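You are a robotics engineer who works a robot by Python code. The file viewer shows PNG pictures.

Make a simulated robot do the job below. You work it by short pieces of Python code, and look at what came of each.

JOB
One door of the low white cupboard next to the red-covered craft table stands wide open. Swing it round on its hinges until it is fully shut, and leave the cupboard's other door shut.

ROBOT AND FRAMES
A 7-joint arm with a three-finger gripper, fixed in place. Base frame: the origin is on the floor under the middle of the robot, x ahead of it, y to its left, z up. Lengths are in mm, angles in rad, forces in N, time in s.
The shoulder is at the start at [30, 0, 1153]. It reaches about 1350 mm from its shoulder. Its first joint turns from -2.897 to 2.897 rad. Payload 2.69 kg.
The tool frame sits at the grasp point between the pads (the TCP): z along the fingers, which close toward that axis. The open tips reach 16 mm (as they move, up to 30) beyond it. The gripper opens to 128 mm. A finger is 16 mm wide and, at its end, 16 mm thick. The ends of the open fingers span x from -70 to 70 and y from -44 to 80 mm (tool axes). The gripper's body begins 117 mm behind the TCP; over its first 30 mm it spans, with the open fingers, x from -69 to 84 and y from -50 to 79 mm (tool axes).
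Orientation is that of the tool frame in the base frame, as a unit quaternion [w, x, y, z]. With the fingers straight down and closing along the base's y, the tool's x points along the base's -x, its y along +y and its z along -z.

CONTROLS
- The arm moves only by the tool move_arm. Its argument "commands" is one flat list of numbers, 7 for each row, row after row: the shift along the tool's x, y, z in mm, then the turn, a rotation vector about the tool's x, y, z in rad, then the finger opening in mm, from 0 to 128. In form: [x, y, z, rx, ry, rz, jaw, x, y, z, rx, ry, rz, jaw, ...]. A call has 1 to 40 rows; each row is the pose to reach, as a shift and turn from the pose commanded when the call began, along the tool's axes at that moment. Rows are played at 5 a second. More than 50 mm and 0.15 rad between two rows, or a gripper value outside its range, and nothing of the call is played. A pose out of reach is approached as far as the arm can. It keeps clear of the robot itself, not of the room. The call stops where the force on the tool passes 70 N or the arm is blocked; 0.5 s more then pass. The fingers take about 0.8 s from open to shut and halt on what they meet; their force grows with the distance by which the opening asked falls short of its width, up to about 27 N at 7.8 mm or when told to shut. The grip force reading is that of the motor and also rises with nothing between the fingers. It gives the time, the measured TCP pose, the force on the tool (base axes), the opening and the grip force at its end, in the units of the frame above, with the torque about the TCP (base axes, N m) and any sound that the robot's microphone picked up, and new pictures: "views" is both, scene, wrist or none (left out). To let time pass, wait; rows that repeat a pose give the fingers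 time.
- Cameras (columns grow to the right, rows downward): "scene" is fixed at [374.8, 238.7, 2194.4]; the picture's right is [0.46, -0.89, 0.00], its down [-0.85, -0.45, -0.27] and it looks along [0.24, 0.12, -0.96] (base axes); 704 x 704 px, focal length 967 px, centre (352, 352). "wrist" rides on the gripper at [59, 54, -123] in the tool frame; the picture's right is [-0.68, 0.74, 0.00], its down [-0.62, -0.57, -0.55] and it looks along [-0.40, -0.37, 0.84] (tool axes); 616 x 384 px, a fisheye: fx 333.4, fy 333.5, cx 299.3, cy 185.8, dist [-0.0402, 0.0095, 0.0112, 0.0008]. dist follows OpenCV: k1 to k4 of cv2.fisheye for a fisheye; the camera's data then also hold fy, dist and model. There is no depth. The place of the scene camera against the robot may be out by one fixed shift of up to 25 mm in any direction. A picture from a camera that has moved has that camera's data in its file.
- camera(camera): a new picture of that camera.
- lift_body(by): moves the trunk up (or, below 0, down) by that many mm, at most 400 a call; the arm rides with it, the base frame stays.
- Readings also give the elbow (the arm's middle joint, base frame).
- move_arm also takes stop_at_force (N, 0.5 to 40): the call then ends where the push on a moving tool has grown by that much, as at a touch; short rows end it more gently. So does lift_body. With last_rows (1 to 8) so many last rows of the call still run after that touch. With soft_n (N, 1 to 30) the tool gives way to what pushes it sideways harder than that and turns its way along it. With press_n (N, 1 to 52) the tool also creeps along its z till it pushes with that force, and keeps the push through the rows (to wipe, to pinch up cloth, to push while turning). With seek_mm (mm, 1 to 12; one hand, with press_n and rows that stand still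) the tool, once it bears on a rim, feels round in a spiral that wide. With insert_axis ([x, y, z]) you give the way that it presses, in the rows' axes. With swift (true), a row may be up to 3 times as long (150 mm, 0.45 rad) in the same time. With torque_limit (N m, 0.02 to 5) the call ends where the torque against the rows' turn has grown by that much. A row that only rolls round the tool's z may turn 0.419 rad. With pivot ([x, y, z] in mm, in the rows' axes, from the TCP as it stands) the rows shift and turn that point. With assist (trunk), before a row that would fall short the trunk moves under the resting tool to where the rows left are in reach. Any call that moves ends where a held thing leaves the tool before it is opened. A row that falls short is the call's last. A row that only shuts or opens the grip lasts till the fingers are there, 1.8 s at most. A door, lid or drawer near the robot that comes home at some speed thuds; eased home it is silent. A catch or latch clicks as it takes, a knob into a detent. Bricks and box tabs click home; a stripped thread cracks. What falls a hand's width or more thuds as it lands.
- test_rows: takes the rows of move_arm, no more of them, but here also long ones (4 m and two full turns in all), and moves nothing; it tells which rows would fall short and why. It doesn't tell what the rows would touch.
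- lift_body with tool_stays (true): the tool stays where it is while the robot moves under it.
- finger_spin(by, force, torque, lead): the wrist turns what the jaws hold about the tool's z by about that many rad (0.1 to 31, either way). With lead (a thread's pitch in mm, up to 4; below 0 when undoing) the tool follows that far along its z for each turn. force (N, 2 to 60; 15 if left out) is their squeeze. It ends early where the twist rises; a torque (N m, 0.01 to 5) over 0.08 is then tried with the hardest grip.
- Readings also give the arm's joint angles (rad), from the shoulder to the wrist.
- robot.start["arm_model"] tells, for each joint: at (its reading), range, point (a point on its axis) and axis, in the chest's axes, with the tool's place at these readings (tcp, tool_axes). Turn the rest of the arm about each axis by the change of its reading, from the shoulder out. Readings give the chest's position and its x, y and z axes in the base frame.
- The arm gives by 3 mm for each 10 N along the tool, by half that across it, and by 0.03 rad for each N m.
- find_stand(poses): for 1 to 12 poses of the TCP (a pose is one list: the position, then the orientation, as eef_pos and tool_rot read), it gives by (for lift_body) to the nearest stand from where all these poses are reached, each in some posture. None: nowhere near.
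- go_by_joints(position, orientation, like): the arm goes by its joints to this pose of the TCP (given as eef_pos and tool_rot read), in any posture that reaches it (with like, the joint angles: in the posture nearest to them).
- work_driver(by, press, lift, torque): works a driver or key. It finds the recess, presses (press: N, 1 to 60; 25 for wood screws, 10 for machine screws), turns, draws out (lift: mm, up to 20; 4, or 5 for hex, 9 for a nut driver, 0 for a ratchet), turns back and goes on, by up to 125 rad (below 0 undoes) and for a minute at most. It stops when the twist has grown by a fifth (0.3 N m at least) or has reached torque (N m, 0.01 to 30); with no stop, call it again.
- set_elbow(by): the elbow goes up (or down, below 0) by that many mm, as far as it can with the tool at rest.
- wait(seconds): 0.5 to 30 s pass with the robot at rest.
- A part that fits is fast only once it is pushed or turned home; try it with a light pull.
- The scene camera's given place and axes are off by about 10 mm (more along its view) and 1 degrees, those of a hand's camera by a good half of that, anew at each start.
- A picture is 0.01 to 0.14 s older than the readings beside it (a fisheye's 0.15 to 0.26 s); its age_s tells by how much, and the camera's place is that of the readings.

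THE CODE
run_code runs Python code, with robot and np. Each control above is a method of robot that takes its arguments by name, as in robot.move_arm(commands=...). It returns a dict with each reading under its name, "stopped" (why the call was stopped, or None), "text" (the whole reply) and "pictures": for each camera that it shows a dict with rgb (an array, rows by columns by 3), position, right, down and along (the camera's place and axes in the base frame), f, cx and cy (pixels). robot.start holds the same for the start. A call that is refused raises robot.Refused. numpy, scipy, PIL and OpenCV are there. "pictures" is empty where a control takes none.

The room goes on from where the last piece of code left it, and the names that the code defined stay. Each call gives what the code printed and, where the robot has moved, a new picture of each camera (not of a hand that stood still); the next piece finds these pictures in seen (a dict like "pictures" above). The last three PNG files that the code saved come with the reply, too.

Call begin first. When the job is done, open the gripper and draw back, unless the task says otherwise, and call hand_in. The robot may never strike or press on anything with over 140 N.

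Request:
begin()

```text
The code runs in /workdir/runs/start0.
time_s: 0.0
eef_pos: [744.4, 307.0, 896.8]
tool_rot: [0.001, 0.0, 1.0, 0.0]
force: [-0.3, 0.0, -0.7]
ft_torque: [-0.04, 0.0, -0.03]
grip_width: 127.8
gripper_force: 0.0
joint angles: [-0.407, 0.541, 0.407, 1.426, 0.0, 0.768, 0.407]
elbow: [389.7, 153.8, 1514.5]
trunk travel left (down, up): [-100.0, 250.0]
chest position: [0.0, -0.3, 1153.1]
chest axes: [[1.0, -0.0002, -0.0001], [0.0002, 1.0, -0.0001], [0.0001, 0.0001, 1.0]]
at 0 s; pictures: scene, wrist
```

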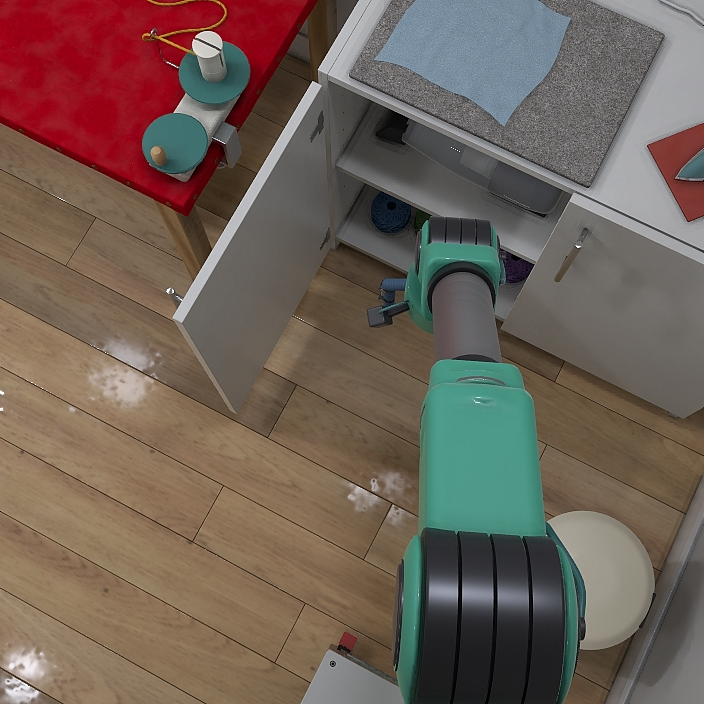

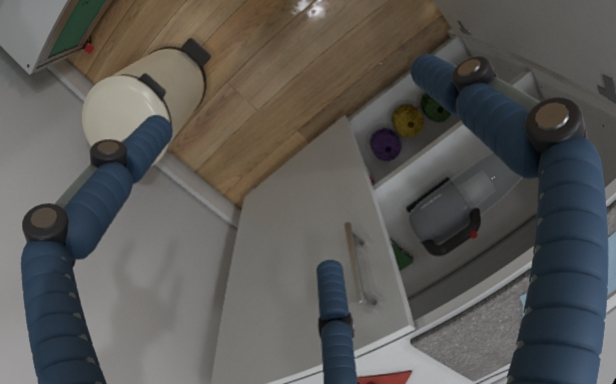

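```python
from PIL import Image
import cv2
st=robot.start
for k,v in st.items():
    if k!='pictures': print(k,v)
for c,p in st['pictures'].items():
    print(c,{k:v for k,v in p.items() if k!='rgb'})
S0=st['pictures']['scene']; W0=st['pictures']['wrist']
Image.fromarray(S0['rgb'][40:440,130:430]).resize((900,1200),Image.LANCZOS).save('a.png')
Image.fromarray(S0['rgb'][120:440,404:704]).resize((900,960),Image.LANCZOS).save('b.png')
Image.fromarray(W0['rgb']).resize((1232,768),Image.LANCZOS).save('c.png')
```

```text
stopped None
text time_s: 0.0
eef_pos: [744.4, 307.0, 896.8]
tool_rot: [0.001, 0.0, 1.0, 0.0]
force: [-0.3, 0.0, -0.7]
ft_torque: [-0.04, 0.0, -0.03]
grip_width: 127.8
gripper_force: 0.0
joint angles: [-0.407, 0.541, 0.407, 1.426, 0.0, 0.768, 0.407]
elbow: [389.7, 153.8, 1514.5]
trunk travel left (down, up): [-100.0, 250.0]
chest position: [0.0, -0.3, 1153.1]
chest axes: [[1.0, -0.0002, -0.0001], [0.0002, 1.0, -0.0001], [0.0001, 0.0001, 1.0]]
time_s 0.0
eef_pos [744.4, 307.0, 896.8]
tool_rot [0.001, 0.0, 1.0, 0.0]
force [-0.3, 0.0, -0.7]
ft_torque [-0.04, 0.0, -0.03]
grip_width 127.8
gripper_force 0.0
joint angles [-0.407, 0.541, 0.407, 1.426, 0.0, 0.768, 0.407]
elbow [389.7, 153.8, 1514.5]
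trunk travel left (down, up) [-100.0, 250.0]
chest position [0.0, -0.3, 1153.1]
chest axes [[1.0, -0.0002, -0.0001], [0.0002, 1.0, -0.0001], [0.0001, 0.0001, 1.0]]
arm_model {'at': [-0.40649, 0.54035, 0.40736, 1.42646, 0.0, 0.7676, 0.40684], 'range': [[-2.86234, 2.86234], [-1.46608, 2.05949], [-0.45379, 1.65806], [0.03491, 2.56563], [-2.86234, 2.86234], [-2.00713, 2.00713], [-3.00197, 3.00197]], 'point': [[29.9, -0.1, -177.7], [29.9, -0.1, 0.3], [160.1, 56.0, 236.6], [389.7, 154.8, 361.0], [523.3, 212.3, 275.0], [744.0, 307.3, 26.1], [744.0, 307.3, -43.9]], 'axis': [[0.0001, 0.0001, -1.0], [-0.3954, 0.9185, 0.0], [-0.3954, 0.9185, 0.0], [-0.3954, 0.9185, 0.0], [0.6378, 0.2746, -0.7196], [-0.3955, 0.9185, 0.0], [0.0001, 0.0, -1.0]], 'slides': [False, False, False, False, False, False, False], 'tcp': [744.0, 307.4, -253.9], 'tool_axes': [[-1.0, 0.0002, -0.0001], [0.0002, 1.0, 0.0], [0.0001, 0.0, -1.0]]}
scene {'position': array([ 374.8,  238.7, 2194.4]), 'right': array([ 0.4623, -0.8867,  0.    ]), 'down': array([-0.8544, -0.4455, -0.2673]), 'along': array([ 0.237 ,  0.1236, -0.9636]), 'f': 967.1, 'cx': 352.0, 'cy': 352.0, 'age_s': 0.072}
wrist {'position': array([ 685.2,  362.5, 1023.6]), 'right': array([6.763e-01, 7.367e-01, 5.000e-04]), 'down': array([ 0.6156, -0.5655,  0.5489]), 'along': array([ 0.4046, -0.3709, -0.8359]), 'f': 333.4, 'cx': 299.3, 'cy': 185.8, 'fy': 333.5, 'dist': array([-0.0402,  0.0095,  0.0112,  0.0008]), 'model': 'fisheye', 'age_s': 0.252}
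at 0 s; pictures: a.png, b.png, c.png
```

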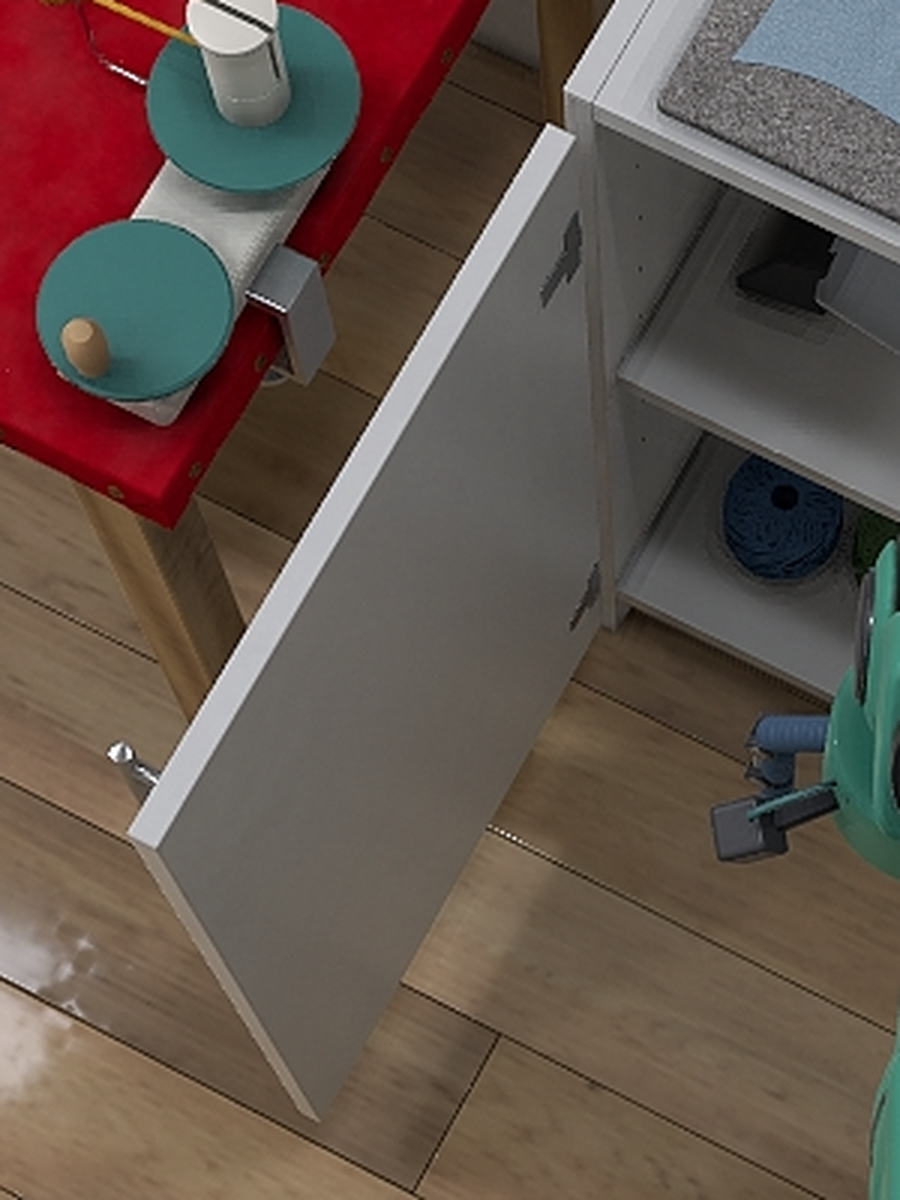

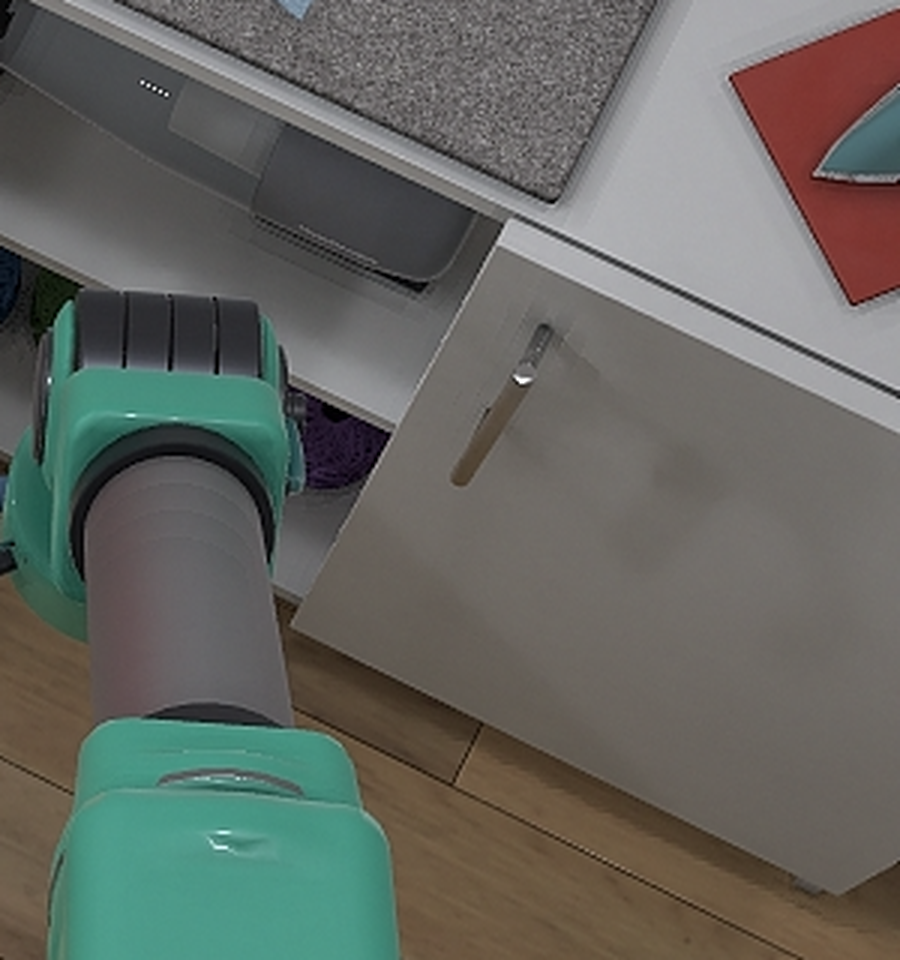

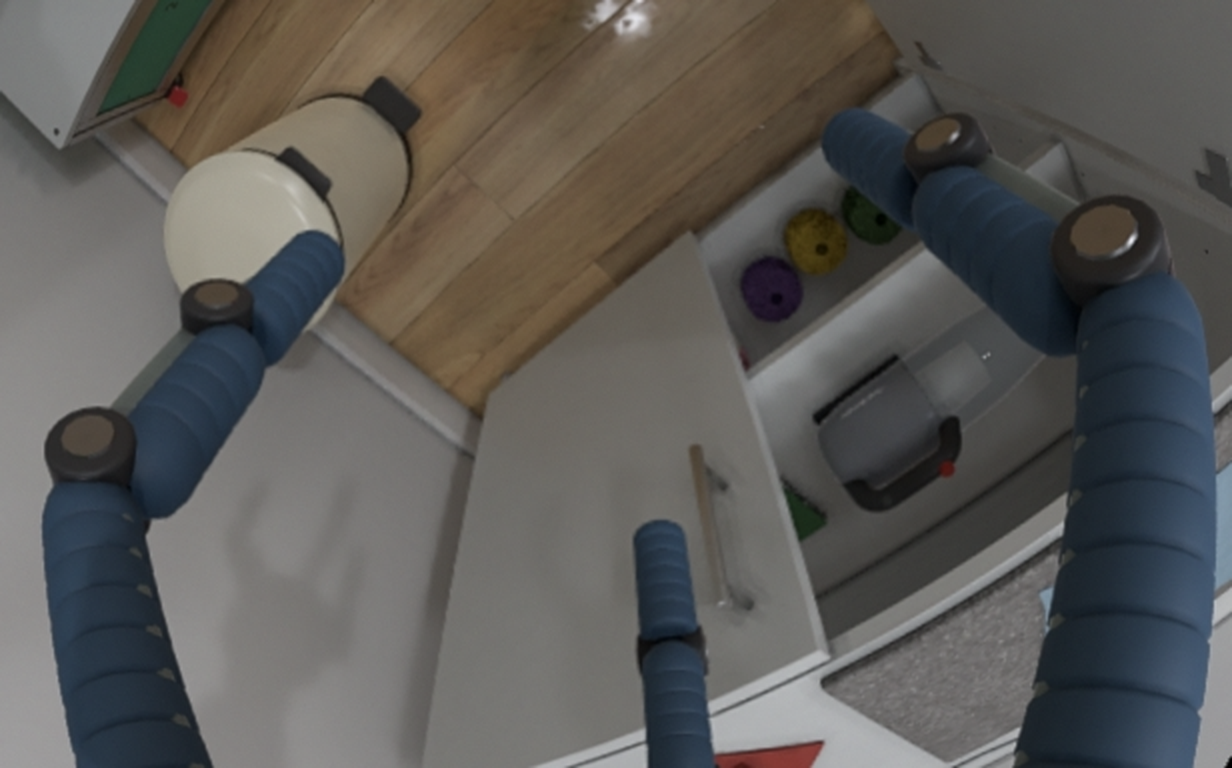

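```python
from scipy.spatial.transform import Rotation as Rot
def ray(P,u,v):
    if P.get('model')=='fisheye':
        K=np.array([[P['f'],0,P['cx']],[0,P['fy'],P['cy']],[0,0,1.]])
        xd=(u-P['cx'])/P['f']; yd=(v-P['cy'])/P['fy']
        td=np.hypot(xd,yd); k=P['dist']; t=td
        for i in range(30):
            f=t*(1+k[0]*t**2+k[1]*t**4+k[2]*t**6+k[3]*t**8)-td
            df=1+3*k[0]*t**2+5*k[1]*t**4+7*k[2]*t**6+9*k[3]*t**8
            t-=f/df
        d=np.array([np.sin(t)*xd/max(td,1e-9),np.sin(t)*yd/max(td,1e-9),np.cos(t)])
    else:
        d=np.array([(u-P['cx'])/P['f'],(v-P['cy'])/P['f'],1.])
    d=d[0]*np.array(P['right'])+d[1]*np.array(P['down'])+d[2]*np.array(P['along'])
    return np.array(P['position'],float),d/np.linalg.norm(d)
def proj(P,X):
    d=np.array(X,float)-P['position']; x,y,z=d@P['right'],d@P['down'],d@P['along']
    if P.get('model')=='fisheye':
        r=np.hypot(x,y); t=np.arctan2(r,z); k=P['dist']
        td=t*(1+k[0]*t**2+k[1]*t**4+k[2]*t**6+k[3]*t**8)
        return np.array([P['cx']+P['f']*td*x/r,P['cy']+P['fy']*td*y/r])
    return np.array([P['cx']+P['f']*x/z,P['cy']+P['f']*y/z])
def tri(*obs):
    A=np.zeros((3,3));b=np.zeros(3);rs=[]
    for P,u,v in obs:
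        o,d=ray(P,u,v);M=np.eye(3)-np.outer(d,d);A+=M;b+=M@o;rs.append((o,M))
    X=np.linalg.solve(A,b)
    return X.round(1),[round(float(np.linalg.norm(M@(X-o))),1) for o,M in rs]
def onz(P,u,v,z):
    o,d=ray(P,u,v);return (o+d*(z-o[2])/d[2]).round(1)
print('R top-left',tri((S0,570.7,201.7),(W0,414,327.5)))
print('R bot-left',tri((S0,500.7,329),(W0,346,116)))
print('R bot-right',tri((S0,683.3,417.7),(W0,245,196.5)))
print('handle top',tri((S0,404+524/3,120+376/3),(W0,724/2,603/2)))
print('handle bot',tri((S0,404+461/3,120+482/3),(W0,696/2,447/2)))
print('shelf left front',tri((S0,130+618/3,40+375/3),(W0,1060/2,142/2)))
for z in (650,700,750,800):
    print(z,[onz(S0,130+u/3,40+v/3,z) for u,v in [(548,124),(575,137),(128,835),(157,850),(567,90)]], onz(S0,570.7,201.7,z))
print(onz(S0,130+318/3,40+1122/3,60),onz(S0,130+610/3,40+630/3,0))
```

```text
R top-left (array([1095.6,  219.5,  783.7]), [8.6, 8.6])
R bot-left (array([1071.3,  227.4,   92.3]), [24.3, 24.3])
R bot-right (array([1061.9, -208. ,  113.5]), [26.5, 26.5])
handle top (array([1050.6,  173. ,  733.7]), [15.2, 15.2])
handle bot (array([1052.3,  172.2,  552.9]), [17.7, 17.7])
shelf left front (array([1175.6,  708.6,  320.1]), [13.1, 13.1])
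650 [array([1169.5,  732.8,  650. ]), array([1169.2,  714.3,  650. ]), array([667.8, 729.9, 650. ]), array([667.7, 711.2, 650. ]), array([1195. ,  733.5,  650. ])] [1169.3  225.8  650. ]
700 [array([1143.7,  716.8,  700. ]), array([1143.5,  698.9,  700. ]), array([658.3, 714. , 700. ]), array([658.2, 695.9, 700. ]), array([1168.5,  717.5,  700. ])] [1143.6  226.2  700. ]
750 [array([1118. ,  700.8,  750. ]), array([1117.8,  683.5,  750. ]), array([648.8, 698.1, 750. ]), array([648.7, 680.6, 750. ]), array([1141.9,  701.5,  750. ])] [1117.8  226.7  750. ]
800 [array([1092.3,  684.8,  800. ]), array([1092.1,  668.1,  800. ]), array([639.3, 682.2, 800. ]), array([639.2, 665.3, 800. ]), array([1115.4,  685.5,  800. ])] [1092.1  227.1  800. ]
[650.7 677.   60. ] [1121.3  679.     0. ]
at 0 s; pictures: none, as the robot has not moved
```

```python
def q2R(q): return Rot.from_quat([q[1],q[2],q[3],q[0]]).as_matrix()
def R2q(R):
    q=Rot.from_matrix(R).as_quat(); return [q[3],q[0],q[1],q[2]]
cur={'p':np.array(st['eef_pos']),'R':q2R(st['tool_rot']),'jaw':128.}
def upd(r):
    cur['p']=np.array(r['eef_pos']);cur['R']=q2R(r['tool_rot'])
def rows_for(poses,jaw):
    out=[]
    for p,R in poses:
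        out+=list(cur['R'].T@(np.array(p)-cur['p']))+list(Rot.from_matrix(cur['R'].T@R).as_rotvec())+[jaw]
    return [float(x) for x in out]
def line(p,R,step=30,rstep=0.1):
    p=np.array(p,float);rv=Rot.from_matrix(cur['R'].T@R).as_rotvec()
    n=int(max(1,np.ceil(np.linalg.norm(p-cur['p'])/step),np.ceil(np.linalg.norm(rv)/rstep)))
    return [(cur['p']+(p-cur['p'])*i/n,cur['R']@Rot.from_rotvec(rv*i/n).as_matrix()) for i in range(1,n+1)]
def show(r):
    print({k:r.get(k) for k in ('time_s','eef_pos','tool_rot','force','grip_width','joint angles','elbow','stopped')})
    for l in r['text'].split('\n'):
        if 'sound' in l.lower() or 'short' in l.lower() or 'heard' in l.lower(): print(l)
def go(p,R=None,jaw=None,step=30,rstep=0.1,**kw):
    if R is None:R=cur['R']
    if jaw is not None:cur['jaw']=jaw
    r=robot.move_arm(commands=rows_for(line(p,R,step,rstep),cur['jaw']),**kw);upd(r);show(r);return r
def Rz(a):return Rot.from_rotvec([0,0,a]).as_matrix()
Rdown=np.diag([-1.,1,-1])
def snap(c='wrist'):
    r=robot.camera(camera=c);return r['pictures'][c]
def save(P,name,s=2):
    im=Image.fromarray(P['rgb']);im.resize((im.width*s,im.height*s),Image.LANCZOS).save(name)
print('table corner',[onz(S0,187,208,z) for z in (700,750,800)], 'clamp',[onz(S0,240,152,z) for z in (700,750)])
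go([720,330,1000],Rdown)
go([700,400,1000],Rz(1.4)@Rdown)
robot.wait(seconds=0.5)
W1=snap();save(W1,'a.png')
go([560,560,1000],Rz(1.0)@Rdown)
robot.wait(seconds=0.5)
W2=snap();save(W2,'b.png')
```

```text
table corner [array([836.4, 790.7, 700. ]), array([820.9, 772.2, 750. ]), array([805.5, 753.7, 800. ])] clamp [array([967.3, 762.6, 700. ]), array([947.5, 745. , 750. ])]
{'time_s': 1.3, 'eef_pos': [718.6, 329.0, 1001.4], 'tool_rot': [0.002, 0.0, 1.0, 0.0], 'force': [0.6, -0.3, 0.9], 'grip_width': 127.8, 'joint angles': [-0.447, 0.421, 0.365, 1.468, -0.002, 0.887, 0.449], 'elbow': [333.1, 147.0, 1564.3], 'stopped': None}
{'time_s': 4.8, 'eef_pos': [701.6, 400.4, 1000.3], 'tool_rot': [-0.002, -0.643, 0.766, 0.0], 'force': [-0.1, -0.2, -0.2], 'grip_width': 127.8, 'joint angles': [-0.538, 0.457, 0.358, 1.415, 0.003, 0.915, -0.862], 'elbow': [333.0, 180.6, 1558.7], 'stopped': None}
{'time_s': 7.3, 'eef_pos': [557.6, 556.5, 1000.3], 'tool_rot': [0.001, -0.481, 0.877, -0.002], 'force': [0.0, -1.4, 0.3], 'grip_width': 127.8, 'joint angles': [-0.813, 0.424, 0.375, 1.449, -0.005, 0.894, -0.188], 'elbow': [265.9, 245.6, 1563.1], 'stopped': None}
at 8 s; pictures: scene, wrist, a.png, b.png
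```

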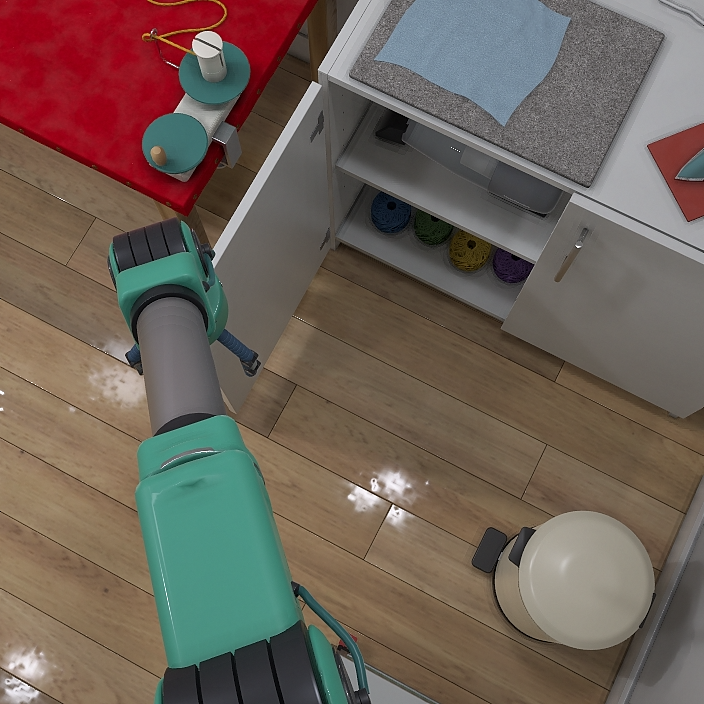

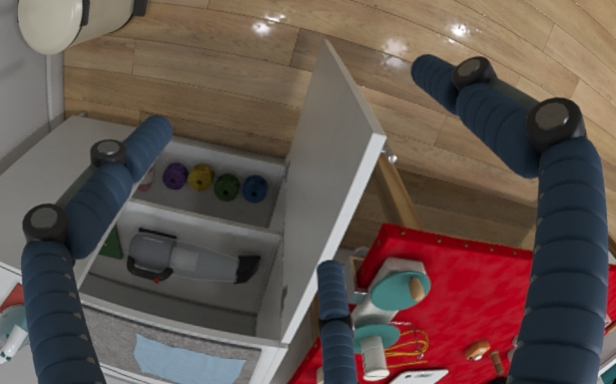

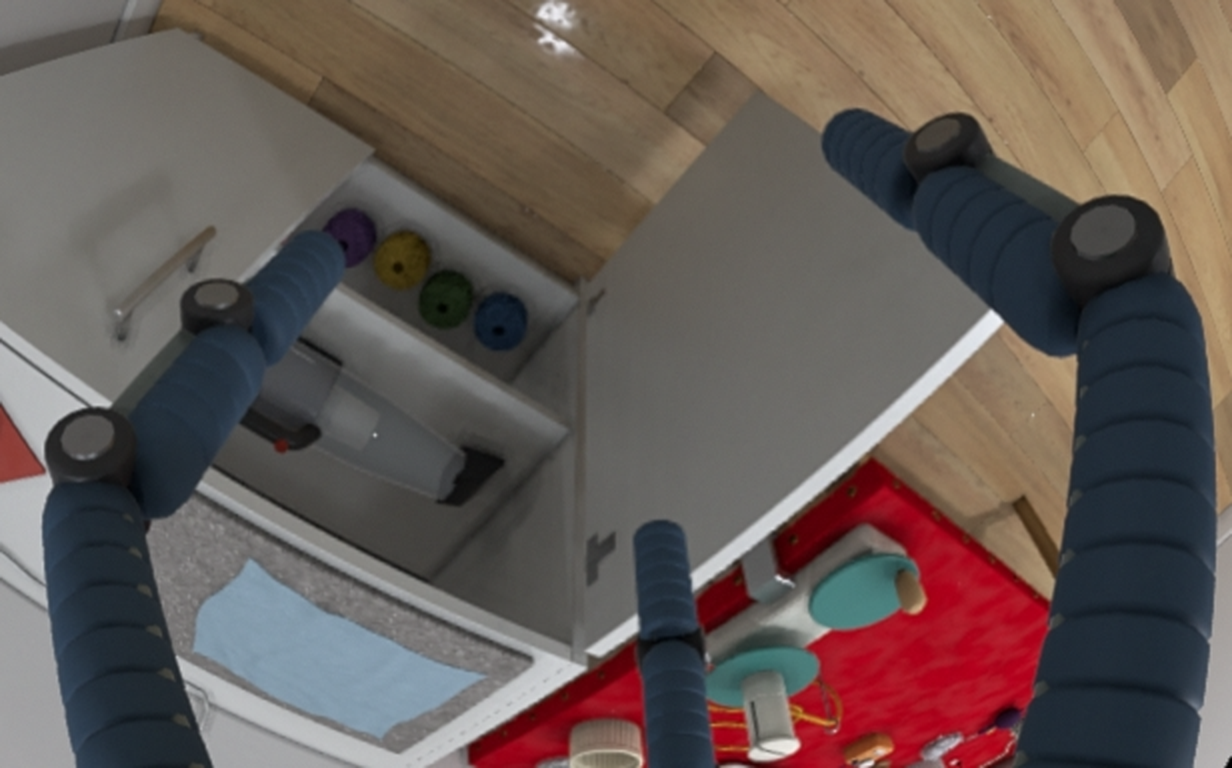

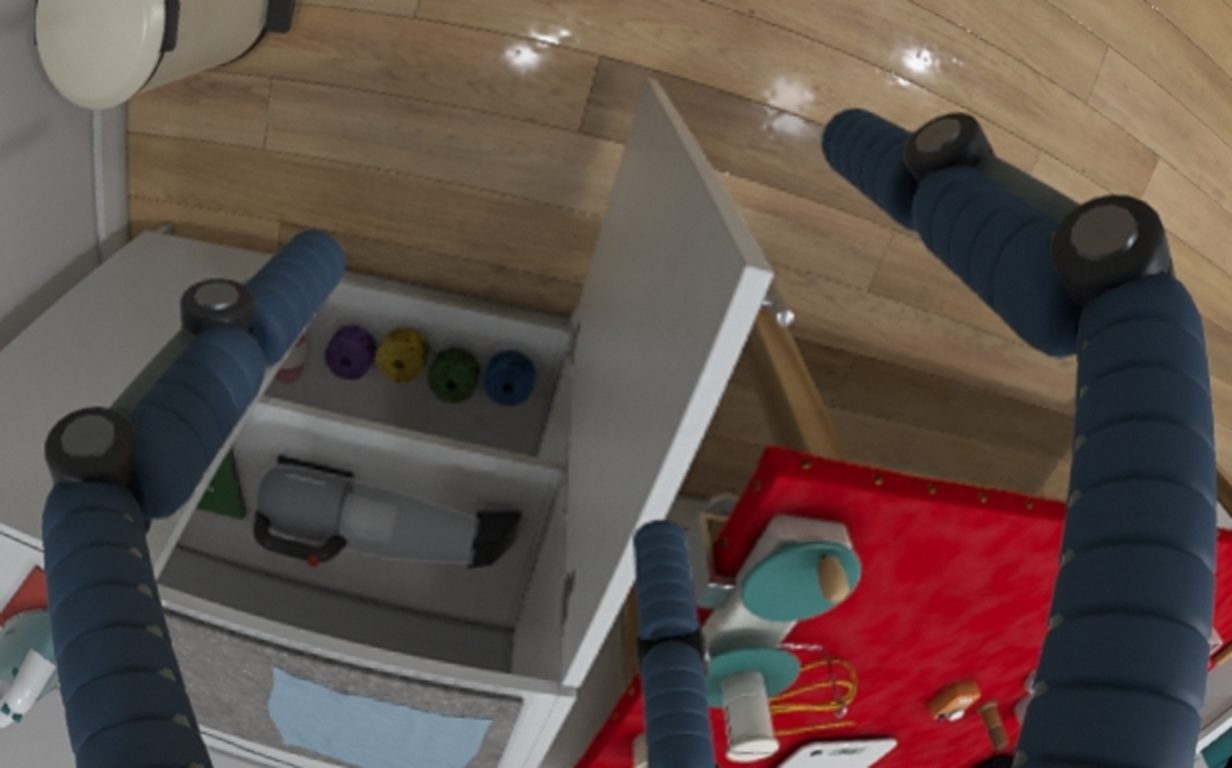

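```python
go([600,760,1000],Rz(0.8)@Rdown)
robot.wait(seconds=0.5)
W3=snap();save(W3,'a.png')
print('hinge top inner',tri((W1,587/2,650/2),(W2,563/2,683/2)))
print('free bot inner',tri((W1,760/2,90/2),(W2,649/2,78/2)))
print('R handle top',tri((W0,724/2,603/2),(W1,118/2,313/2)))
print('R handle bot',tri((W0,696/2,447/2),(W1,213/2,230/2)))
print('R bot-left',tri((W0,346,116),(W1,374/2,150/2)))
print('table corner',tri((W1,873/2,457/2),(W2,768/2,447/2)))
```

```text
{'time_s': 9.6, 'eef_pos': [602.4, 763.6, 1000.5], 'tool_rot': [-0.002, -0.389, 0.921, 0.002], 'force': [0.2, 0.7, 0.0], 'grip_width': 127.8, 'joint angles': [-0.927, 0.85, 0.19, 0.927, 0.007, 1.176, 0.126], 'elbow': [308.6, 375.0, 1435.4], 'stopped': None}
hinge top inner (array([1048.3,  653.7,  796.6]), [0.3, 0.3])
free bot inner (array([603.5, 652.9,  62.3]), [0.4, 0.4])
R handle top (array([1040.6,  160.3,  728.4]), [1.8, 1.8])
R handle bot (array([1068.4,  144.8,  508.6]), [0.1, 0.1])
R bot-left (array([1119.6,  190.7,  -84.5]), [6.1, 6.1])
table corner (array([778.2, 760.8, 713.2]), [1.6, 1.6])
at 10 s; pictures: scene, wrist, a.png
```

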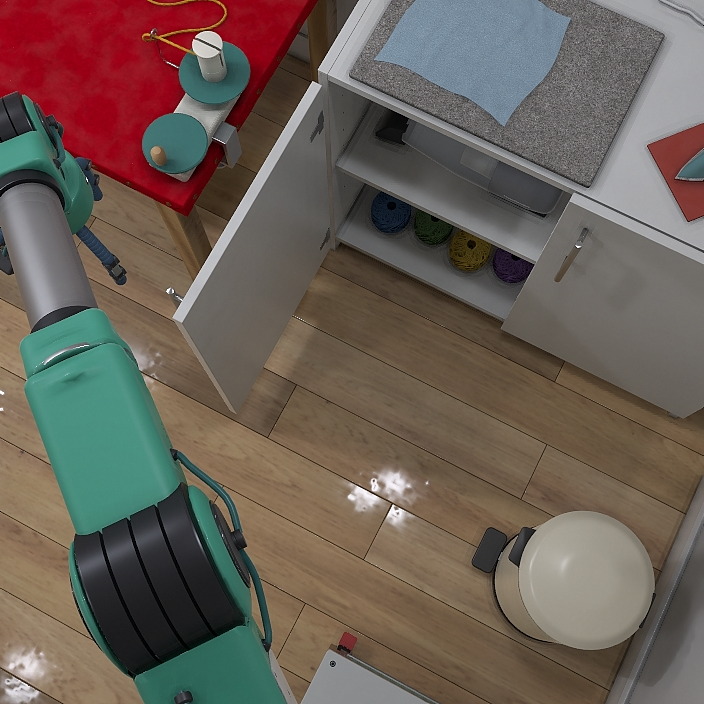

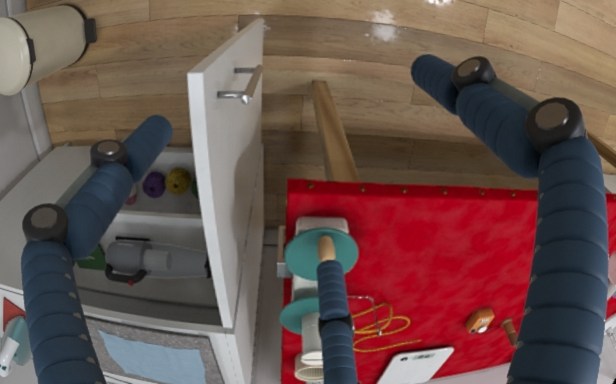

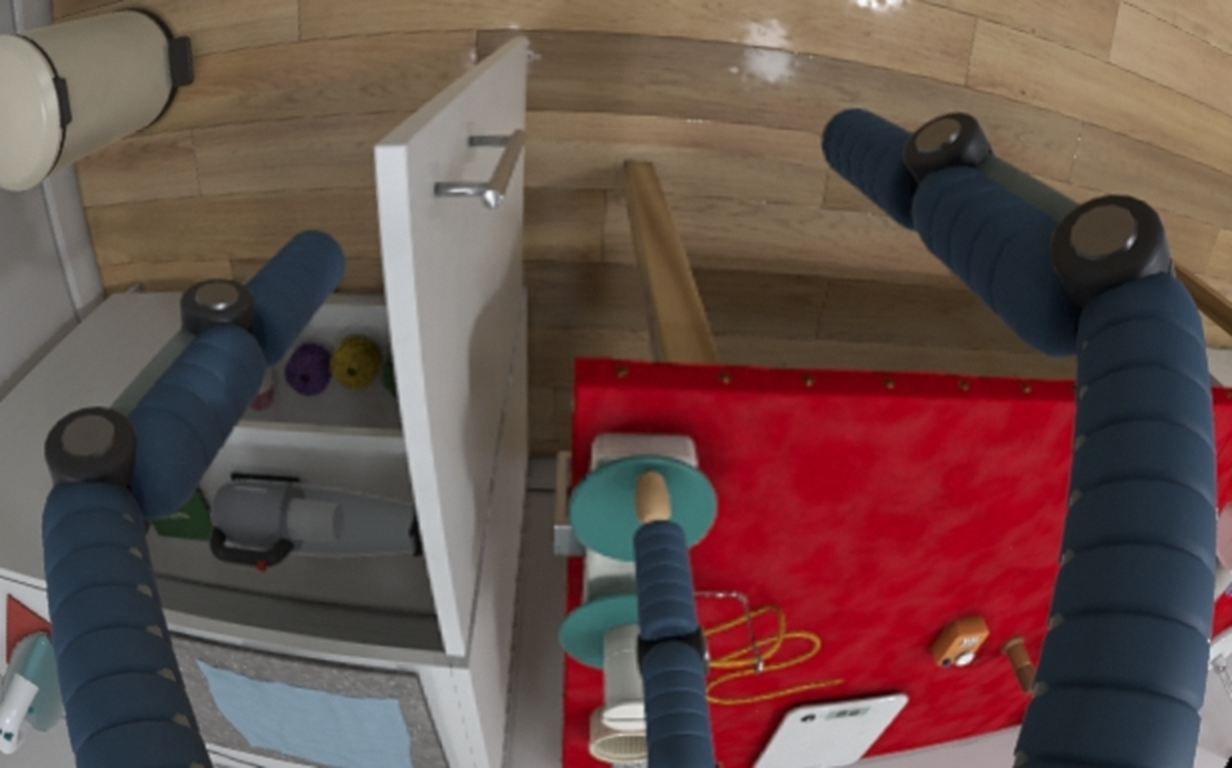

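```python
print('free top inner',tri((W2,747/2,266/2),(W3,376/2,146/2)))
print('free top outer',tri((W2,773/2,273/2),(W3,406/2,146/2)))
print('hinge top inner',tri((W1,587/2,650/2),(W2,563/2,683/2),(W3,446/2,654/2)))
print('hinge top outer',tri((W1,597/2,659/2),(W2,578/2,686/2),(W3,465/2,656/2)))
print('free bot outer',tri((W2,656/2,79/2),(W3,527/2,38/2)))
print('handle top',tri((W2,785/2,317/2),(W3,491/2,198/2)))
print('table corner',tri((W1,873/2,457/2),(W2,768/2,447/2),(W3,577/2,358/2)))
print('crank top',tri((W1,915/2,605/2),(W2,838/2,592/2)))
print('R handle top',tri((W0,724/2,603/2),(W1,118/2,313/2)))
for z in (780,790,800):
    print(z,'R top-left front',onz(W0,414,327.5,z),'R top edge',onz(W0,355,354,z),onz(W1,0,323/2,z),onz(W1,50,389/2,z), 'carcass',onz(W1,100,484/2,z),onz(W1,575/2,662/2,z),onz(W2,82,590/2,z))
```

```text
free top inner (array([602.1, 652.3, 800.6]), [0.4, 0.4])
free top outer (array([602.4, 668.4, 799.7]), [0.7, 0.7])
hinge top inner (array([1046.1,  652.4,  798.8]), [0.9, 1.0, 1.2])
hinge top outer (array([1053.2,  669.2,  796.4]), [1.2, 1.1, 0.6])
free bot outer (array([600. , 661.1,  83.7]), [0.8, 0.8])
handle top (array([645.1, 706.1, 755.9]), [0.4, 0.4])
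table corner (array([778.3, 760.7, 713.5]), [1.8, 1.4, 0.5])
crank top (array([814.8, 815. , 831.5]), [1.0, 1.0])
R handle top (array([1040.6,  160.3,  728.4]), [1.8, 1.8])
780 R top-left front [1094.7  211.   780. ] R top edge [1092.6  106.4  780. ] [1081.8   63.2  780. ] [1072.1  182.9  780. ] carcass [1105.1  295.1  780. ] [1093.5  672.9  780. ] [1091.5  220.7  780. ]
790 R top-left front [1077.9  217.2  790. ] R top edge [1075.9  116.9  790. ] [1068.9   71.6  790. ] [1059.5  187.8  790. ] carcass [1091.5  296.7  790. ] [1080.2  663.6  790. ] [1073.8  229.8  790. ]
800 R top-left front [1061.1  223.4  800. ] R top edge [1059.2  127.4  800. ] [1056.    80.1  800. ] [1046.9  192.8  800. ] carcass [1077.9  298.4  800. ] [1067.   654.2  800. ] [1056.2  238.9  800. ]
at 10 s; pictures: none, as the robot has not moved
```

```python
H=np.array([1053.,669.])
def Rtool(h,tau):
    return Rot.from_rotvec(tau*np.array([np.sin(h),-np.cos(h),0])).as_matrix()@Rz(h+np.radians(42.5))@Rdown
TAU=np.radians(30); TIP=20.
def pose(phi,off,rad=340,z=772):
    ph=np.radians(phi); d=np.array([-np.sin(ph),-np.cos(ph)]); n=np.array([-np.cos(ph),np.sin(ph)])
    R=Rtool(-ph*2/3,TAU); c=np.append(H+rad*d+off*n,z)
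    return c-TIP*R[:,2],R
ps=[pose(90,45,z=880),pose(90,45)]+[pose(a,15) for a in range(90,-1,-10)]
t=robot.test_rows(commands=rows_for(ps,0));print(t['text'])
go(cur['p'],jaw=0)
robot.wait(seconds=0.8)
r=go(*pose(90,45,z=890),step=20,rstep=0.08)
```

```text
every row is in reach
{'time_s': 11.4, 'eef_pos': [602.7, 764.6, 1001.7], 'tool_rot': [0.0, -0.39, 0.921, 0.004], 'force': [0.5, -0.7, -0.1], 'grip_width': 2.1, 'joint angles': [-0.927, 0.85, 0.19, 0.925, 0.007, 1.176, 0.126], 'elbow': [312.4, 377.1, 1436.4], 'stopped': None}
{'time_s': 15.9, 'eef_pos': [708.0, 722.7, 906.8], 'tool_rot': [0.161, 0.145, 0.955, -0.204], 'force': [-0.5, -0.4, 0.5], 'grip_width': 2.1, 'joint angles': [-0.946, 1.264, 0.072, 0.536, -0.475, 1.513, 1.335], 'elbow': [347.8, 435.6, 1258.2], 'stopped': None}
at 16 s; pictures: scene, wrist
```

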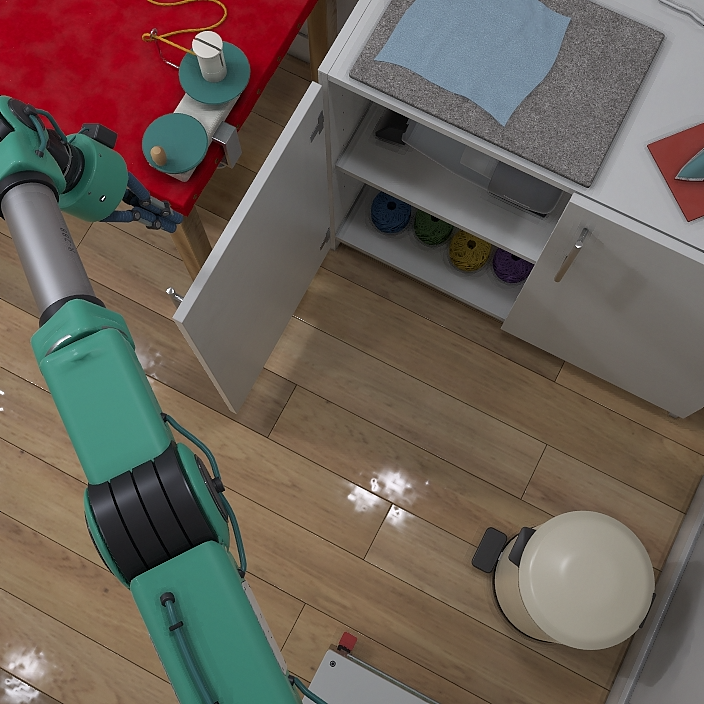

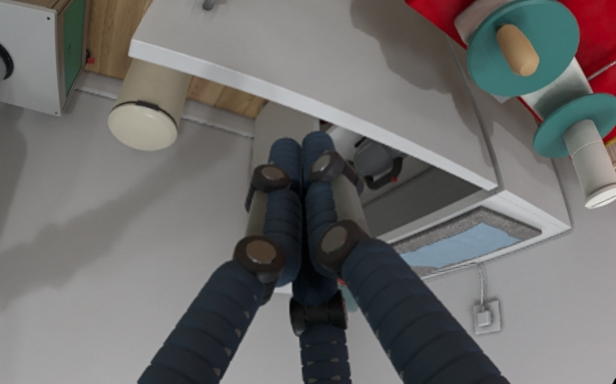

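```python
r=go(*pose(90,45,z=772),step=15,stop_at_force=6)
```

```text
{'time_s': 21.1, 'eef_pos': [705.7, 721.8, 788.7], 'tool_rot': [0.16, 0.149, 0.954, -0.204], 'force': [-0.1, 0.5, -0.8], 'grip_width': 2.1, 'joint angles': [-0.946, 1.4, 0.08, 0.471, -0.475, 1.443, 1.379], 'elbow': [352.0, 445.2, 1180.7], 'stopped': None}
at 21 s; pictures: scene, wrist
```

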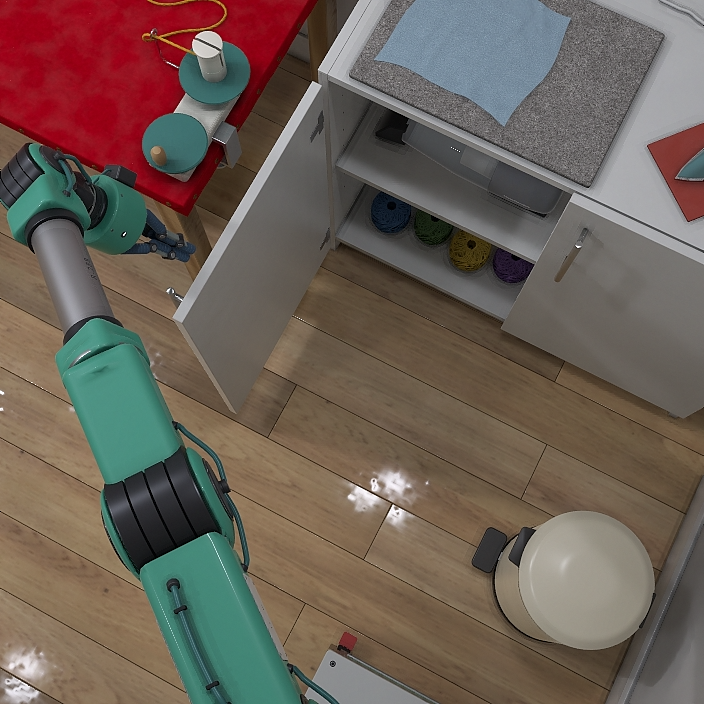

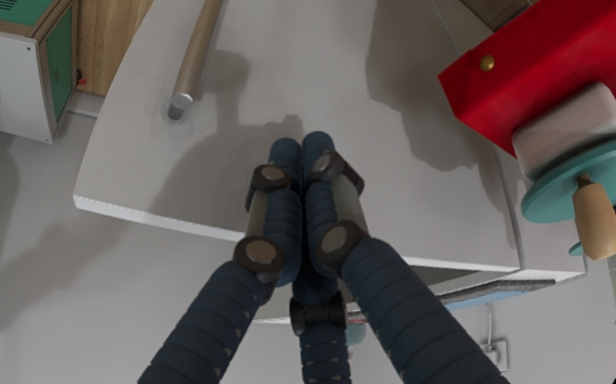

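```python
def path(ps,**kw):
    r=robot.move_arm(commands=rows_for(ps,cur['jaw']),**kw);upd(r);show(r);return r
ps=[pose(90,o,z=768) for o in (38,31,24,18,12)]+[pose(a,12,z=768) for a in np.arange(89,74.9,-1)]
r=path(ps,stop_at_force=15)
print(r['text'])
```

```text
{'time_s': 26.7, 'eef_pos': [716.2, 601.0, 783.7], 'tool_rot': [0.182, 0.062, 0.964, -0.183], 'force': [0.6, 0.1, -0.4], 'grip_width': 2.1, 'joint angles': [-0.871, 0.977, 0.368, 0.932, -0.607, 1.04, 1.361], 'elbow': [356.9, 389.0, 1324.7], 'stopped': None}
time_s: 26.7
eef_pos: [716.2, 601.0, 783.7]
tool_rot: [0.182, 0.062, 0.964, -0.183]
force: [0.6, 0.1, -0.4]
ft_torque: [0.02, 0.04, 0.01]
grip_width: 2.1
gripper_force: 27.2
joint angles: [-0.871, 0.977, 0.368, 0.932, -0.607, 1.04, 1.361]
elbow: [356.9, 389.0, 1324.7]
joints allow a turn about the tool's z of: [1.571, -4.363]
trunk travel left (down, up): [-100.0, 250.0]
chest position: [0.0, -0.2, 1153.1]
chest axes: [[1.0, -0.0002, -0.0001], [0.0002, 1.0, -0.0002], [0.0001, 0.0002, 1.0]]
at 27 s; pictures: scene, wrist
```

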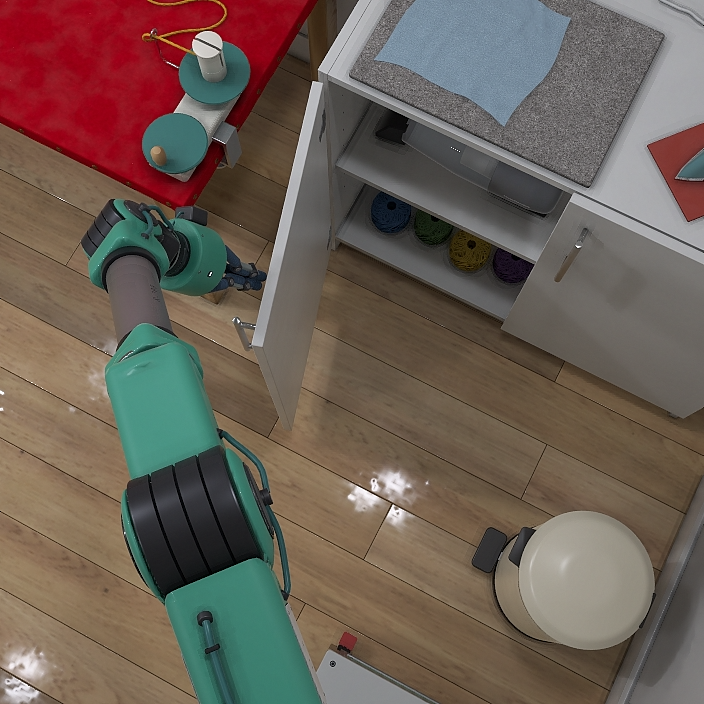

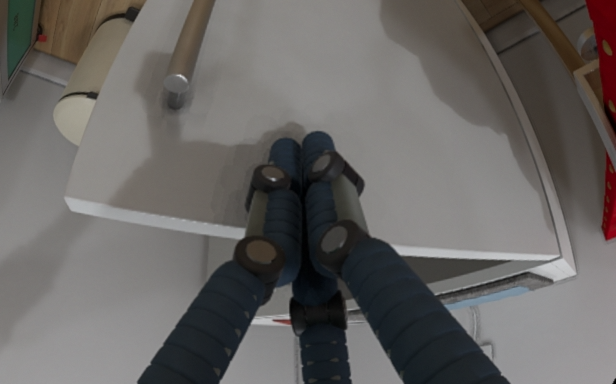

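```python
r=path([pose(a,12,z=768) for a in np.arange(74,44.9,-1)],stop_at_force=12)
if not r['stopped']:
    save(snap('scene'),'a.png',1)
    r=path([pose(a,12,z=768) for a in np.arange(44,14.9,-1)],stop_at_force=12)
print(r['text'])
```

```text
{'time_s': 34.4, 'eef_pos': [794.0, 441.6, 787.5], 'tool_rot': [0.207, -0.105, 0.961, -0.154], 'force': [-0.3, 0.0, -0.5], 'grip_width': 2.1, 'joint angles': [-0.672, 0.754, 0.513, 1.185, -0.843, 0.674, 1.124], 'elbow': [392.9, 289.6, 1391.6], 'stopped': None}
{'time_s': 42.1, 'eef_pos': [945.1, 344.6, 784.7], 'tool_rot': [0.232, -0.268, 0.928, -0.116], 'force': [-0.8, -0.6, 0.0], 'grip_width': 2.1, 'joint angles': [-0.445, 0.871, 0.403, 1.136, -0.817, 0.415, 0.588], 'elbow': [470.2, 211.5, 1373.2], 'stopped': None}
time_s: 42.1
eef_pos: [945.1, 344.6, 784.7]
tool_rot: [0.232, -0.268, 0.928, -0.116]
force: [-0.8, -0.6, 0.0]
ft_torque: [0.01, -0.01, -0.02]
grip_width: 2.1
gripper_force: 27.1
joint angles: [-0.445, 0.871, 0.403, 1.136, -0.817, 0.415, 0.588]
elbow: [470.2, 211.5, 1373.2]
joints allow a turn about the tool's z of: [2.618, -3.665]
trunk travel left (down, up): [-100.0, 250.0]
chest position: [0.7, 0.9, 1161.1]
chest axes: [[1.0, -0.0002, -0.0001], [0.0002, 1.0, -0.0001], [0.0001, 0.0001, 1.0]]
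at 42 s; pictures: scene, wrist, a.png
```

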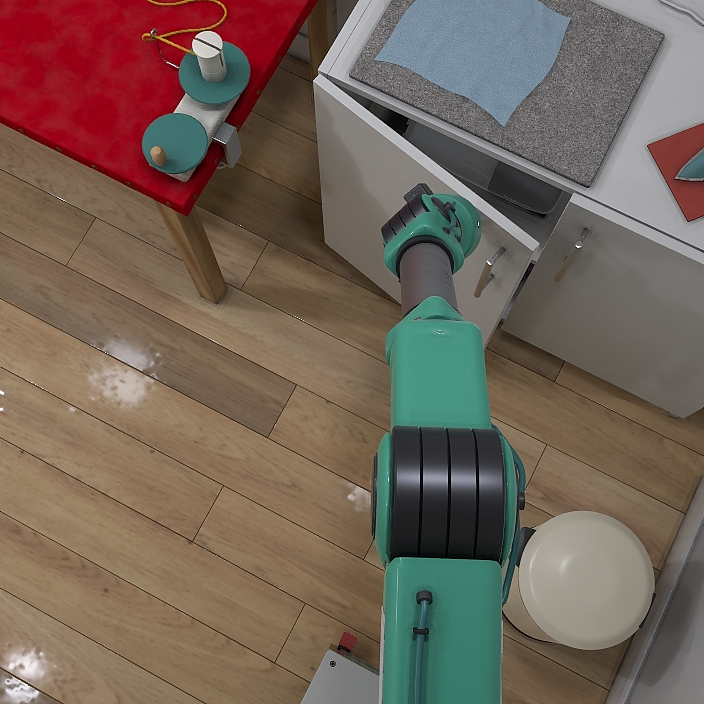

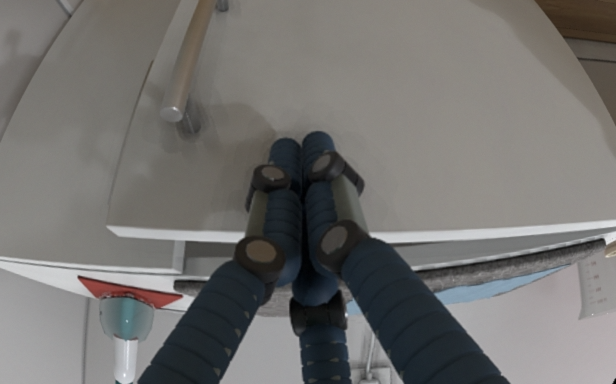

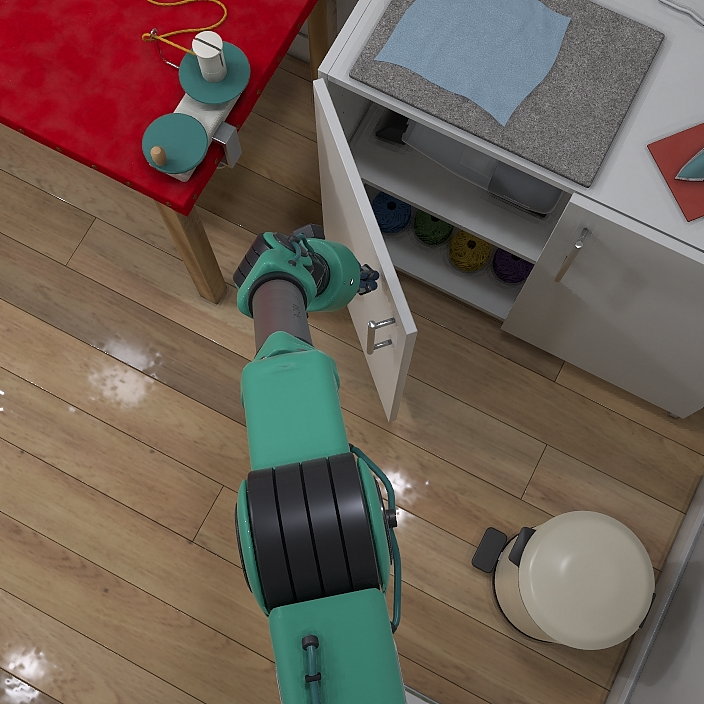

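```python
r=path([pose(a,12,z=768) for a in np.arange(14.4,4.9,-0.6)],stop_at_force=6)
print(r['text'])
if not r['stopped']:
    save(snap('scene'),'a.png',1)
    r=path([pose(a,12,z=768) for a in np.arange(5.1,-2.1,-0.25)],stop_at_force=6)
    print(r['text'])
```

```text
{'time_s': 45.8, 'eef_pos': [997.3, 332.8, 784.4], 'tool_rot': [0.241, -0.323, 0.91, -0.102], 'force': [0.0, 0.3, -0.2], 'grip_width': 2.1, 'joint angles': [-0.391, 0.972, 0.297, 1.087, -0.646, 0.37, 0.267], 'elbow': [493.0, 192.2, 1355.8], 'stopped': None}
heard: click
time_s: 45.8
eef_pos: [997.3, 332.8, 784.4]
tool_rot: [0.241, -0.323, 0.91, -0.102]
force: [0.0, 0.3, -0.2]
ft_torque: [-0.02, 0.03, -0.01]
grip_width: 2.1
gripper_force: 26.6
joint angles: [-0.391, 0.972, 0.297, 1.087, -0.646, 0.37, 0.267]
elbow: [493.0, 192.2, 1355.8]
joints allow a turn about the tool's z of: [2.967, -3.316]
trunk travel left (down, up): [-108.0, 242.0]
chest position: [0.7, 1.0, 1161.2]
chest axes: [[1.0, -0.0002, -0.0001], [0.0002, 1.0, -0.0002], [0.0001, 0.0002, 1.0]]
heard: click
{'time_s': 49.9, 'eef_pos': [1021.3, 328.8, 787.8], 'tool_rot': [0.237, -0.344, 0.904, -0.093], 'force': [-0.7, 0.3, 1.3], 'grip_width': 2.1, 'joint angles': [-0.368, 1.026, 0.236, 1.054, -0.504, 0.384, 0.07], 'elbow': [506.2, 185.3, 1342.1], 'stopped': "stopped in row 18: the force on the tool changed by as much as was asked; the commanded pose now lies on the row's line, as far along as the tool got"}
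time_s: 49.9
eef_pos: [1021.3, 328.8, 787.8]
tool_rot: [0.237, -0.344, 0.904, -0.093]
force: [-0.7, 0.3, 1.3]
ft_torque: [0.0, 0.01, 0.02]
grip_width: 2.1
gripper_force: 27.1
joint angles: [-0.368, 1.026, 0.236, 1.054, -0.504, 0.384, 0.07]
elbow: [506.2, 185.3, 1342.1]
joints allow a turn about the tool's z of: [2.967, -2.967]
trunk travel left (down, up): [-108.0, 242.0]
chest position: [0.7, 0.9, 1161.1]
chest axes: [[1.0, -0.0002, -0.0001], [0.0002, 1.0, -0.0001], [0.0001, 0.0001, 1.0]]
stopped in row 18: the force on the tool changed by as much as was asked; the commanded pose now lies on the row's line, as far along as the tool got
at 50 s; pictures: scene, wrist, a.png
```

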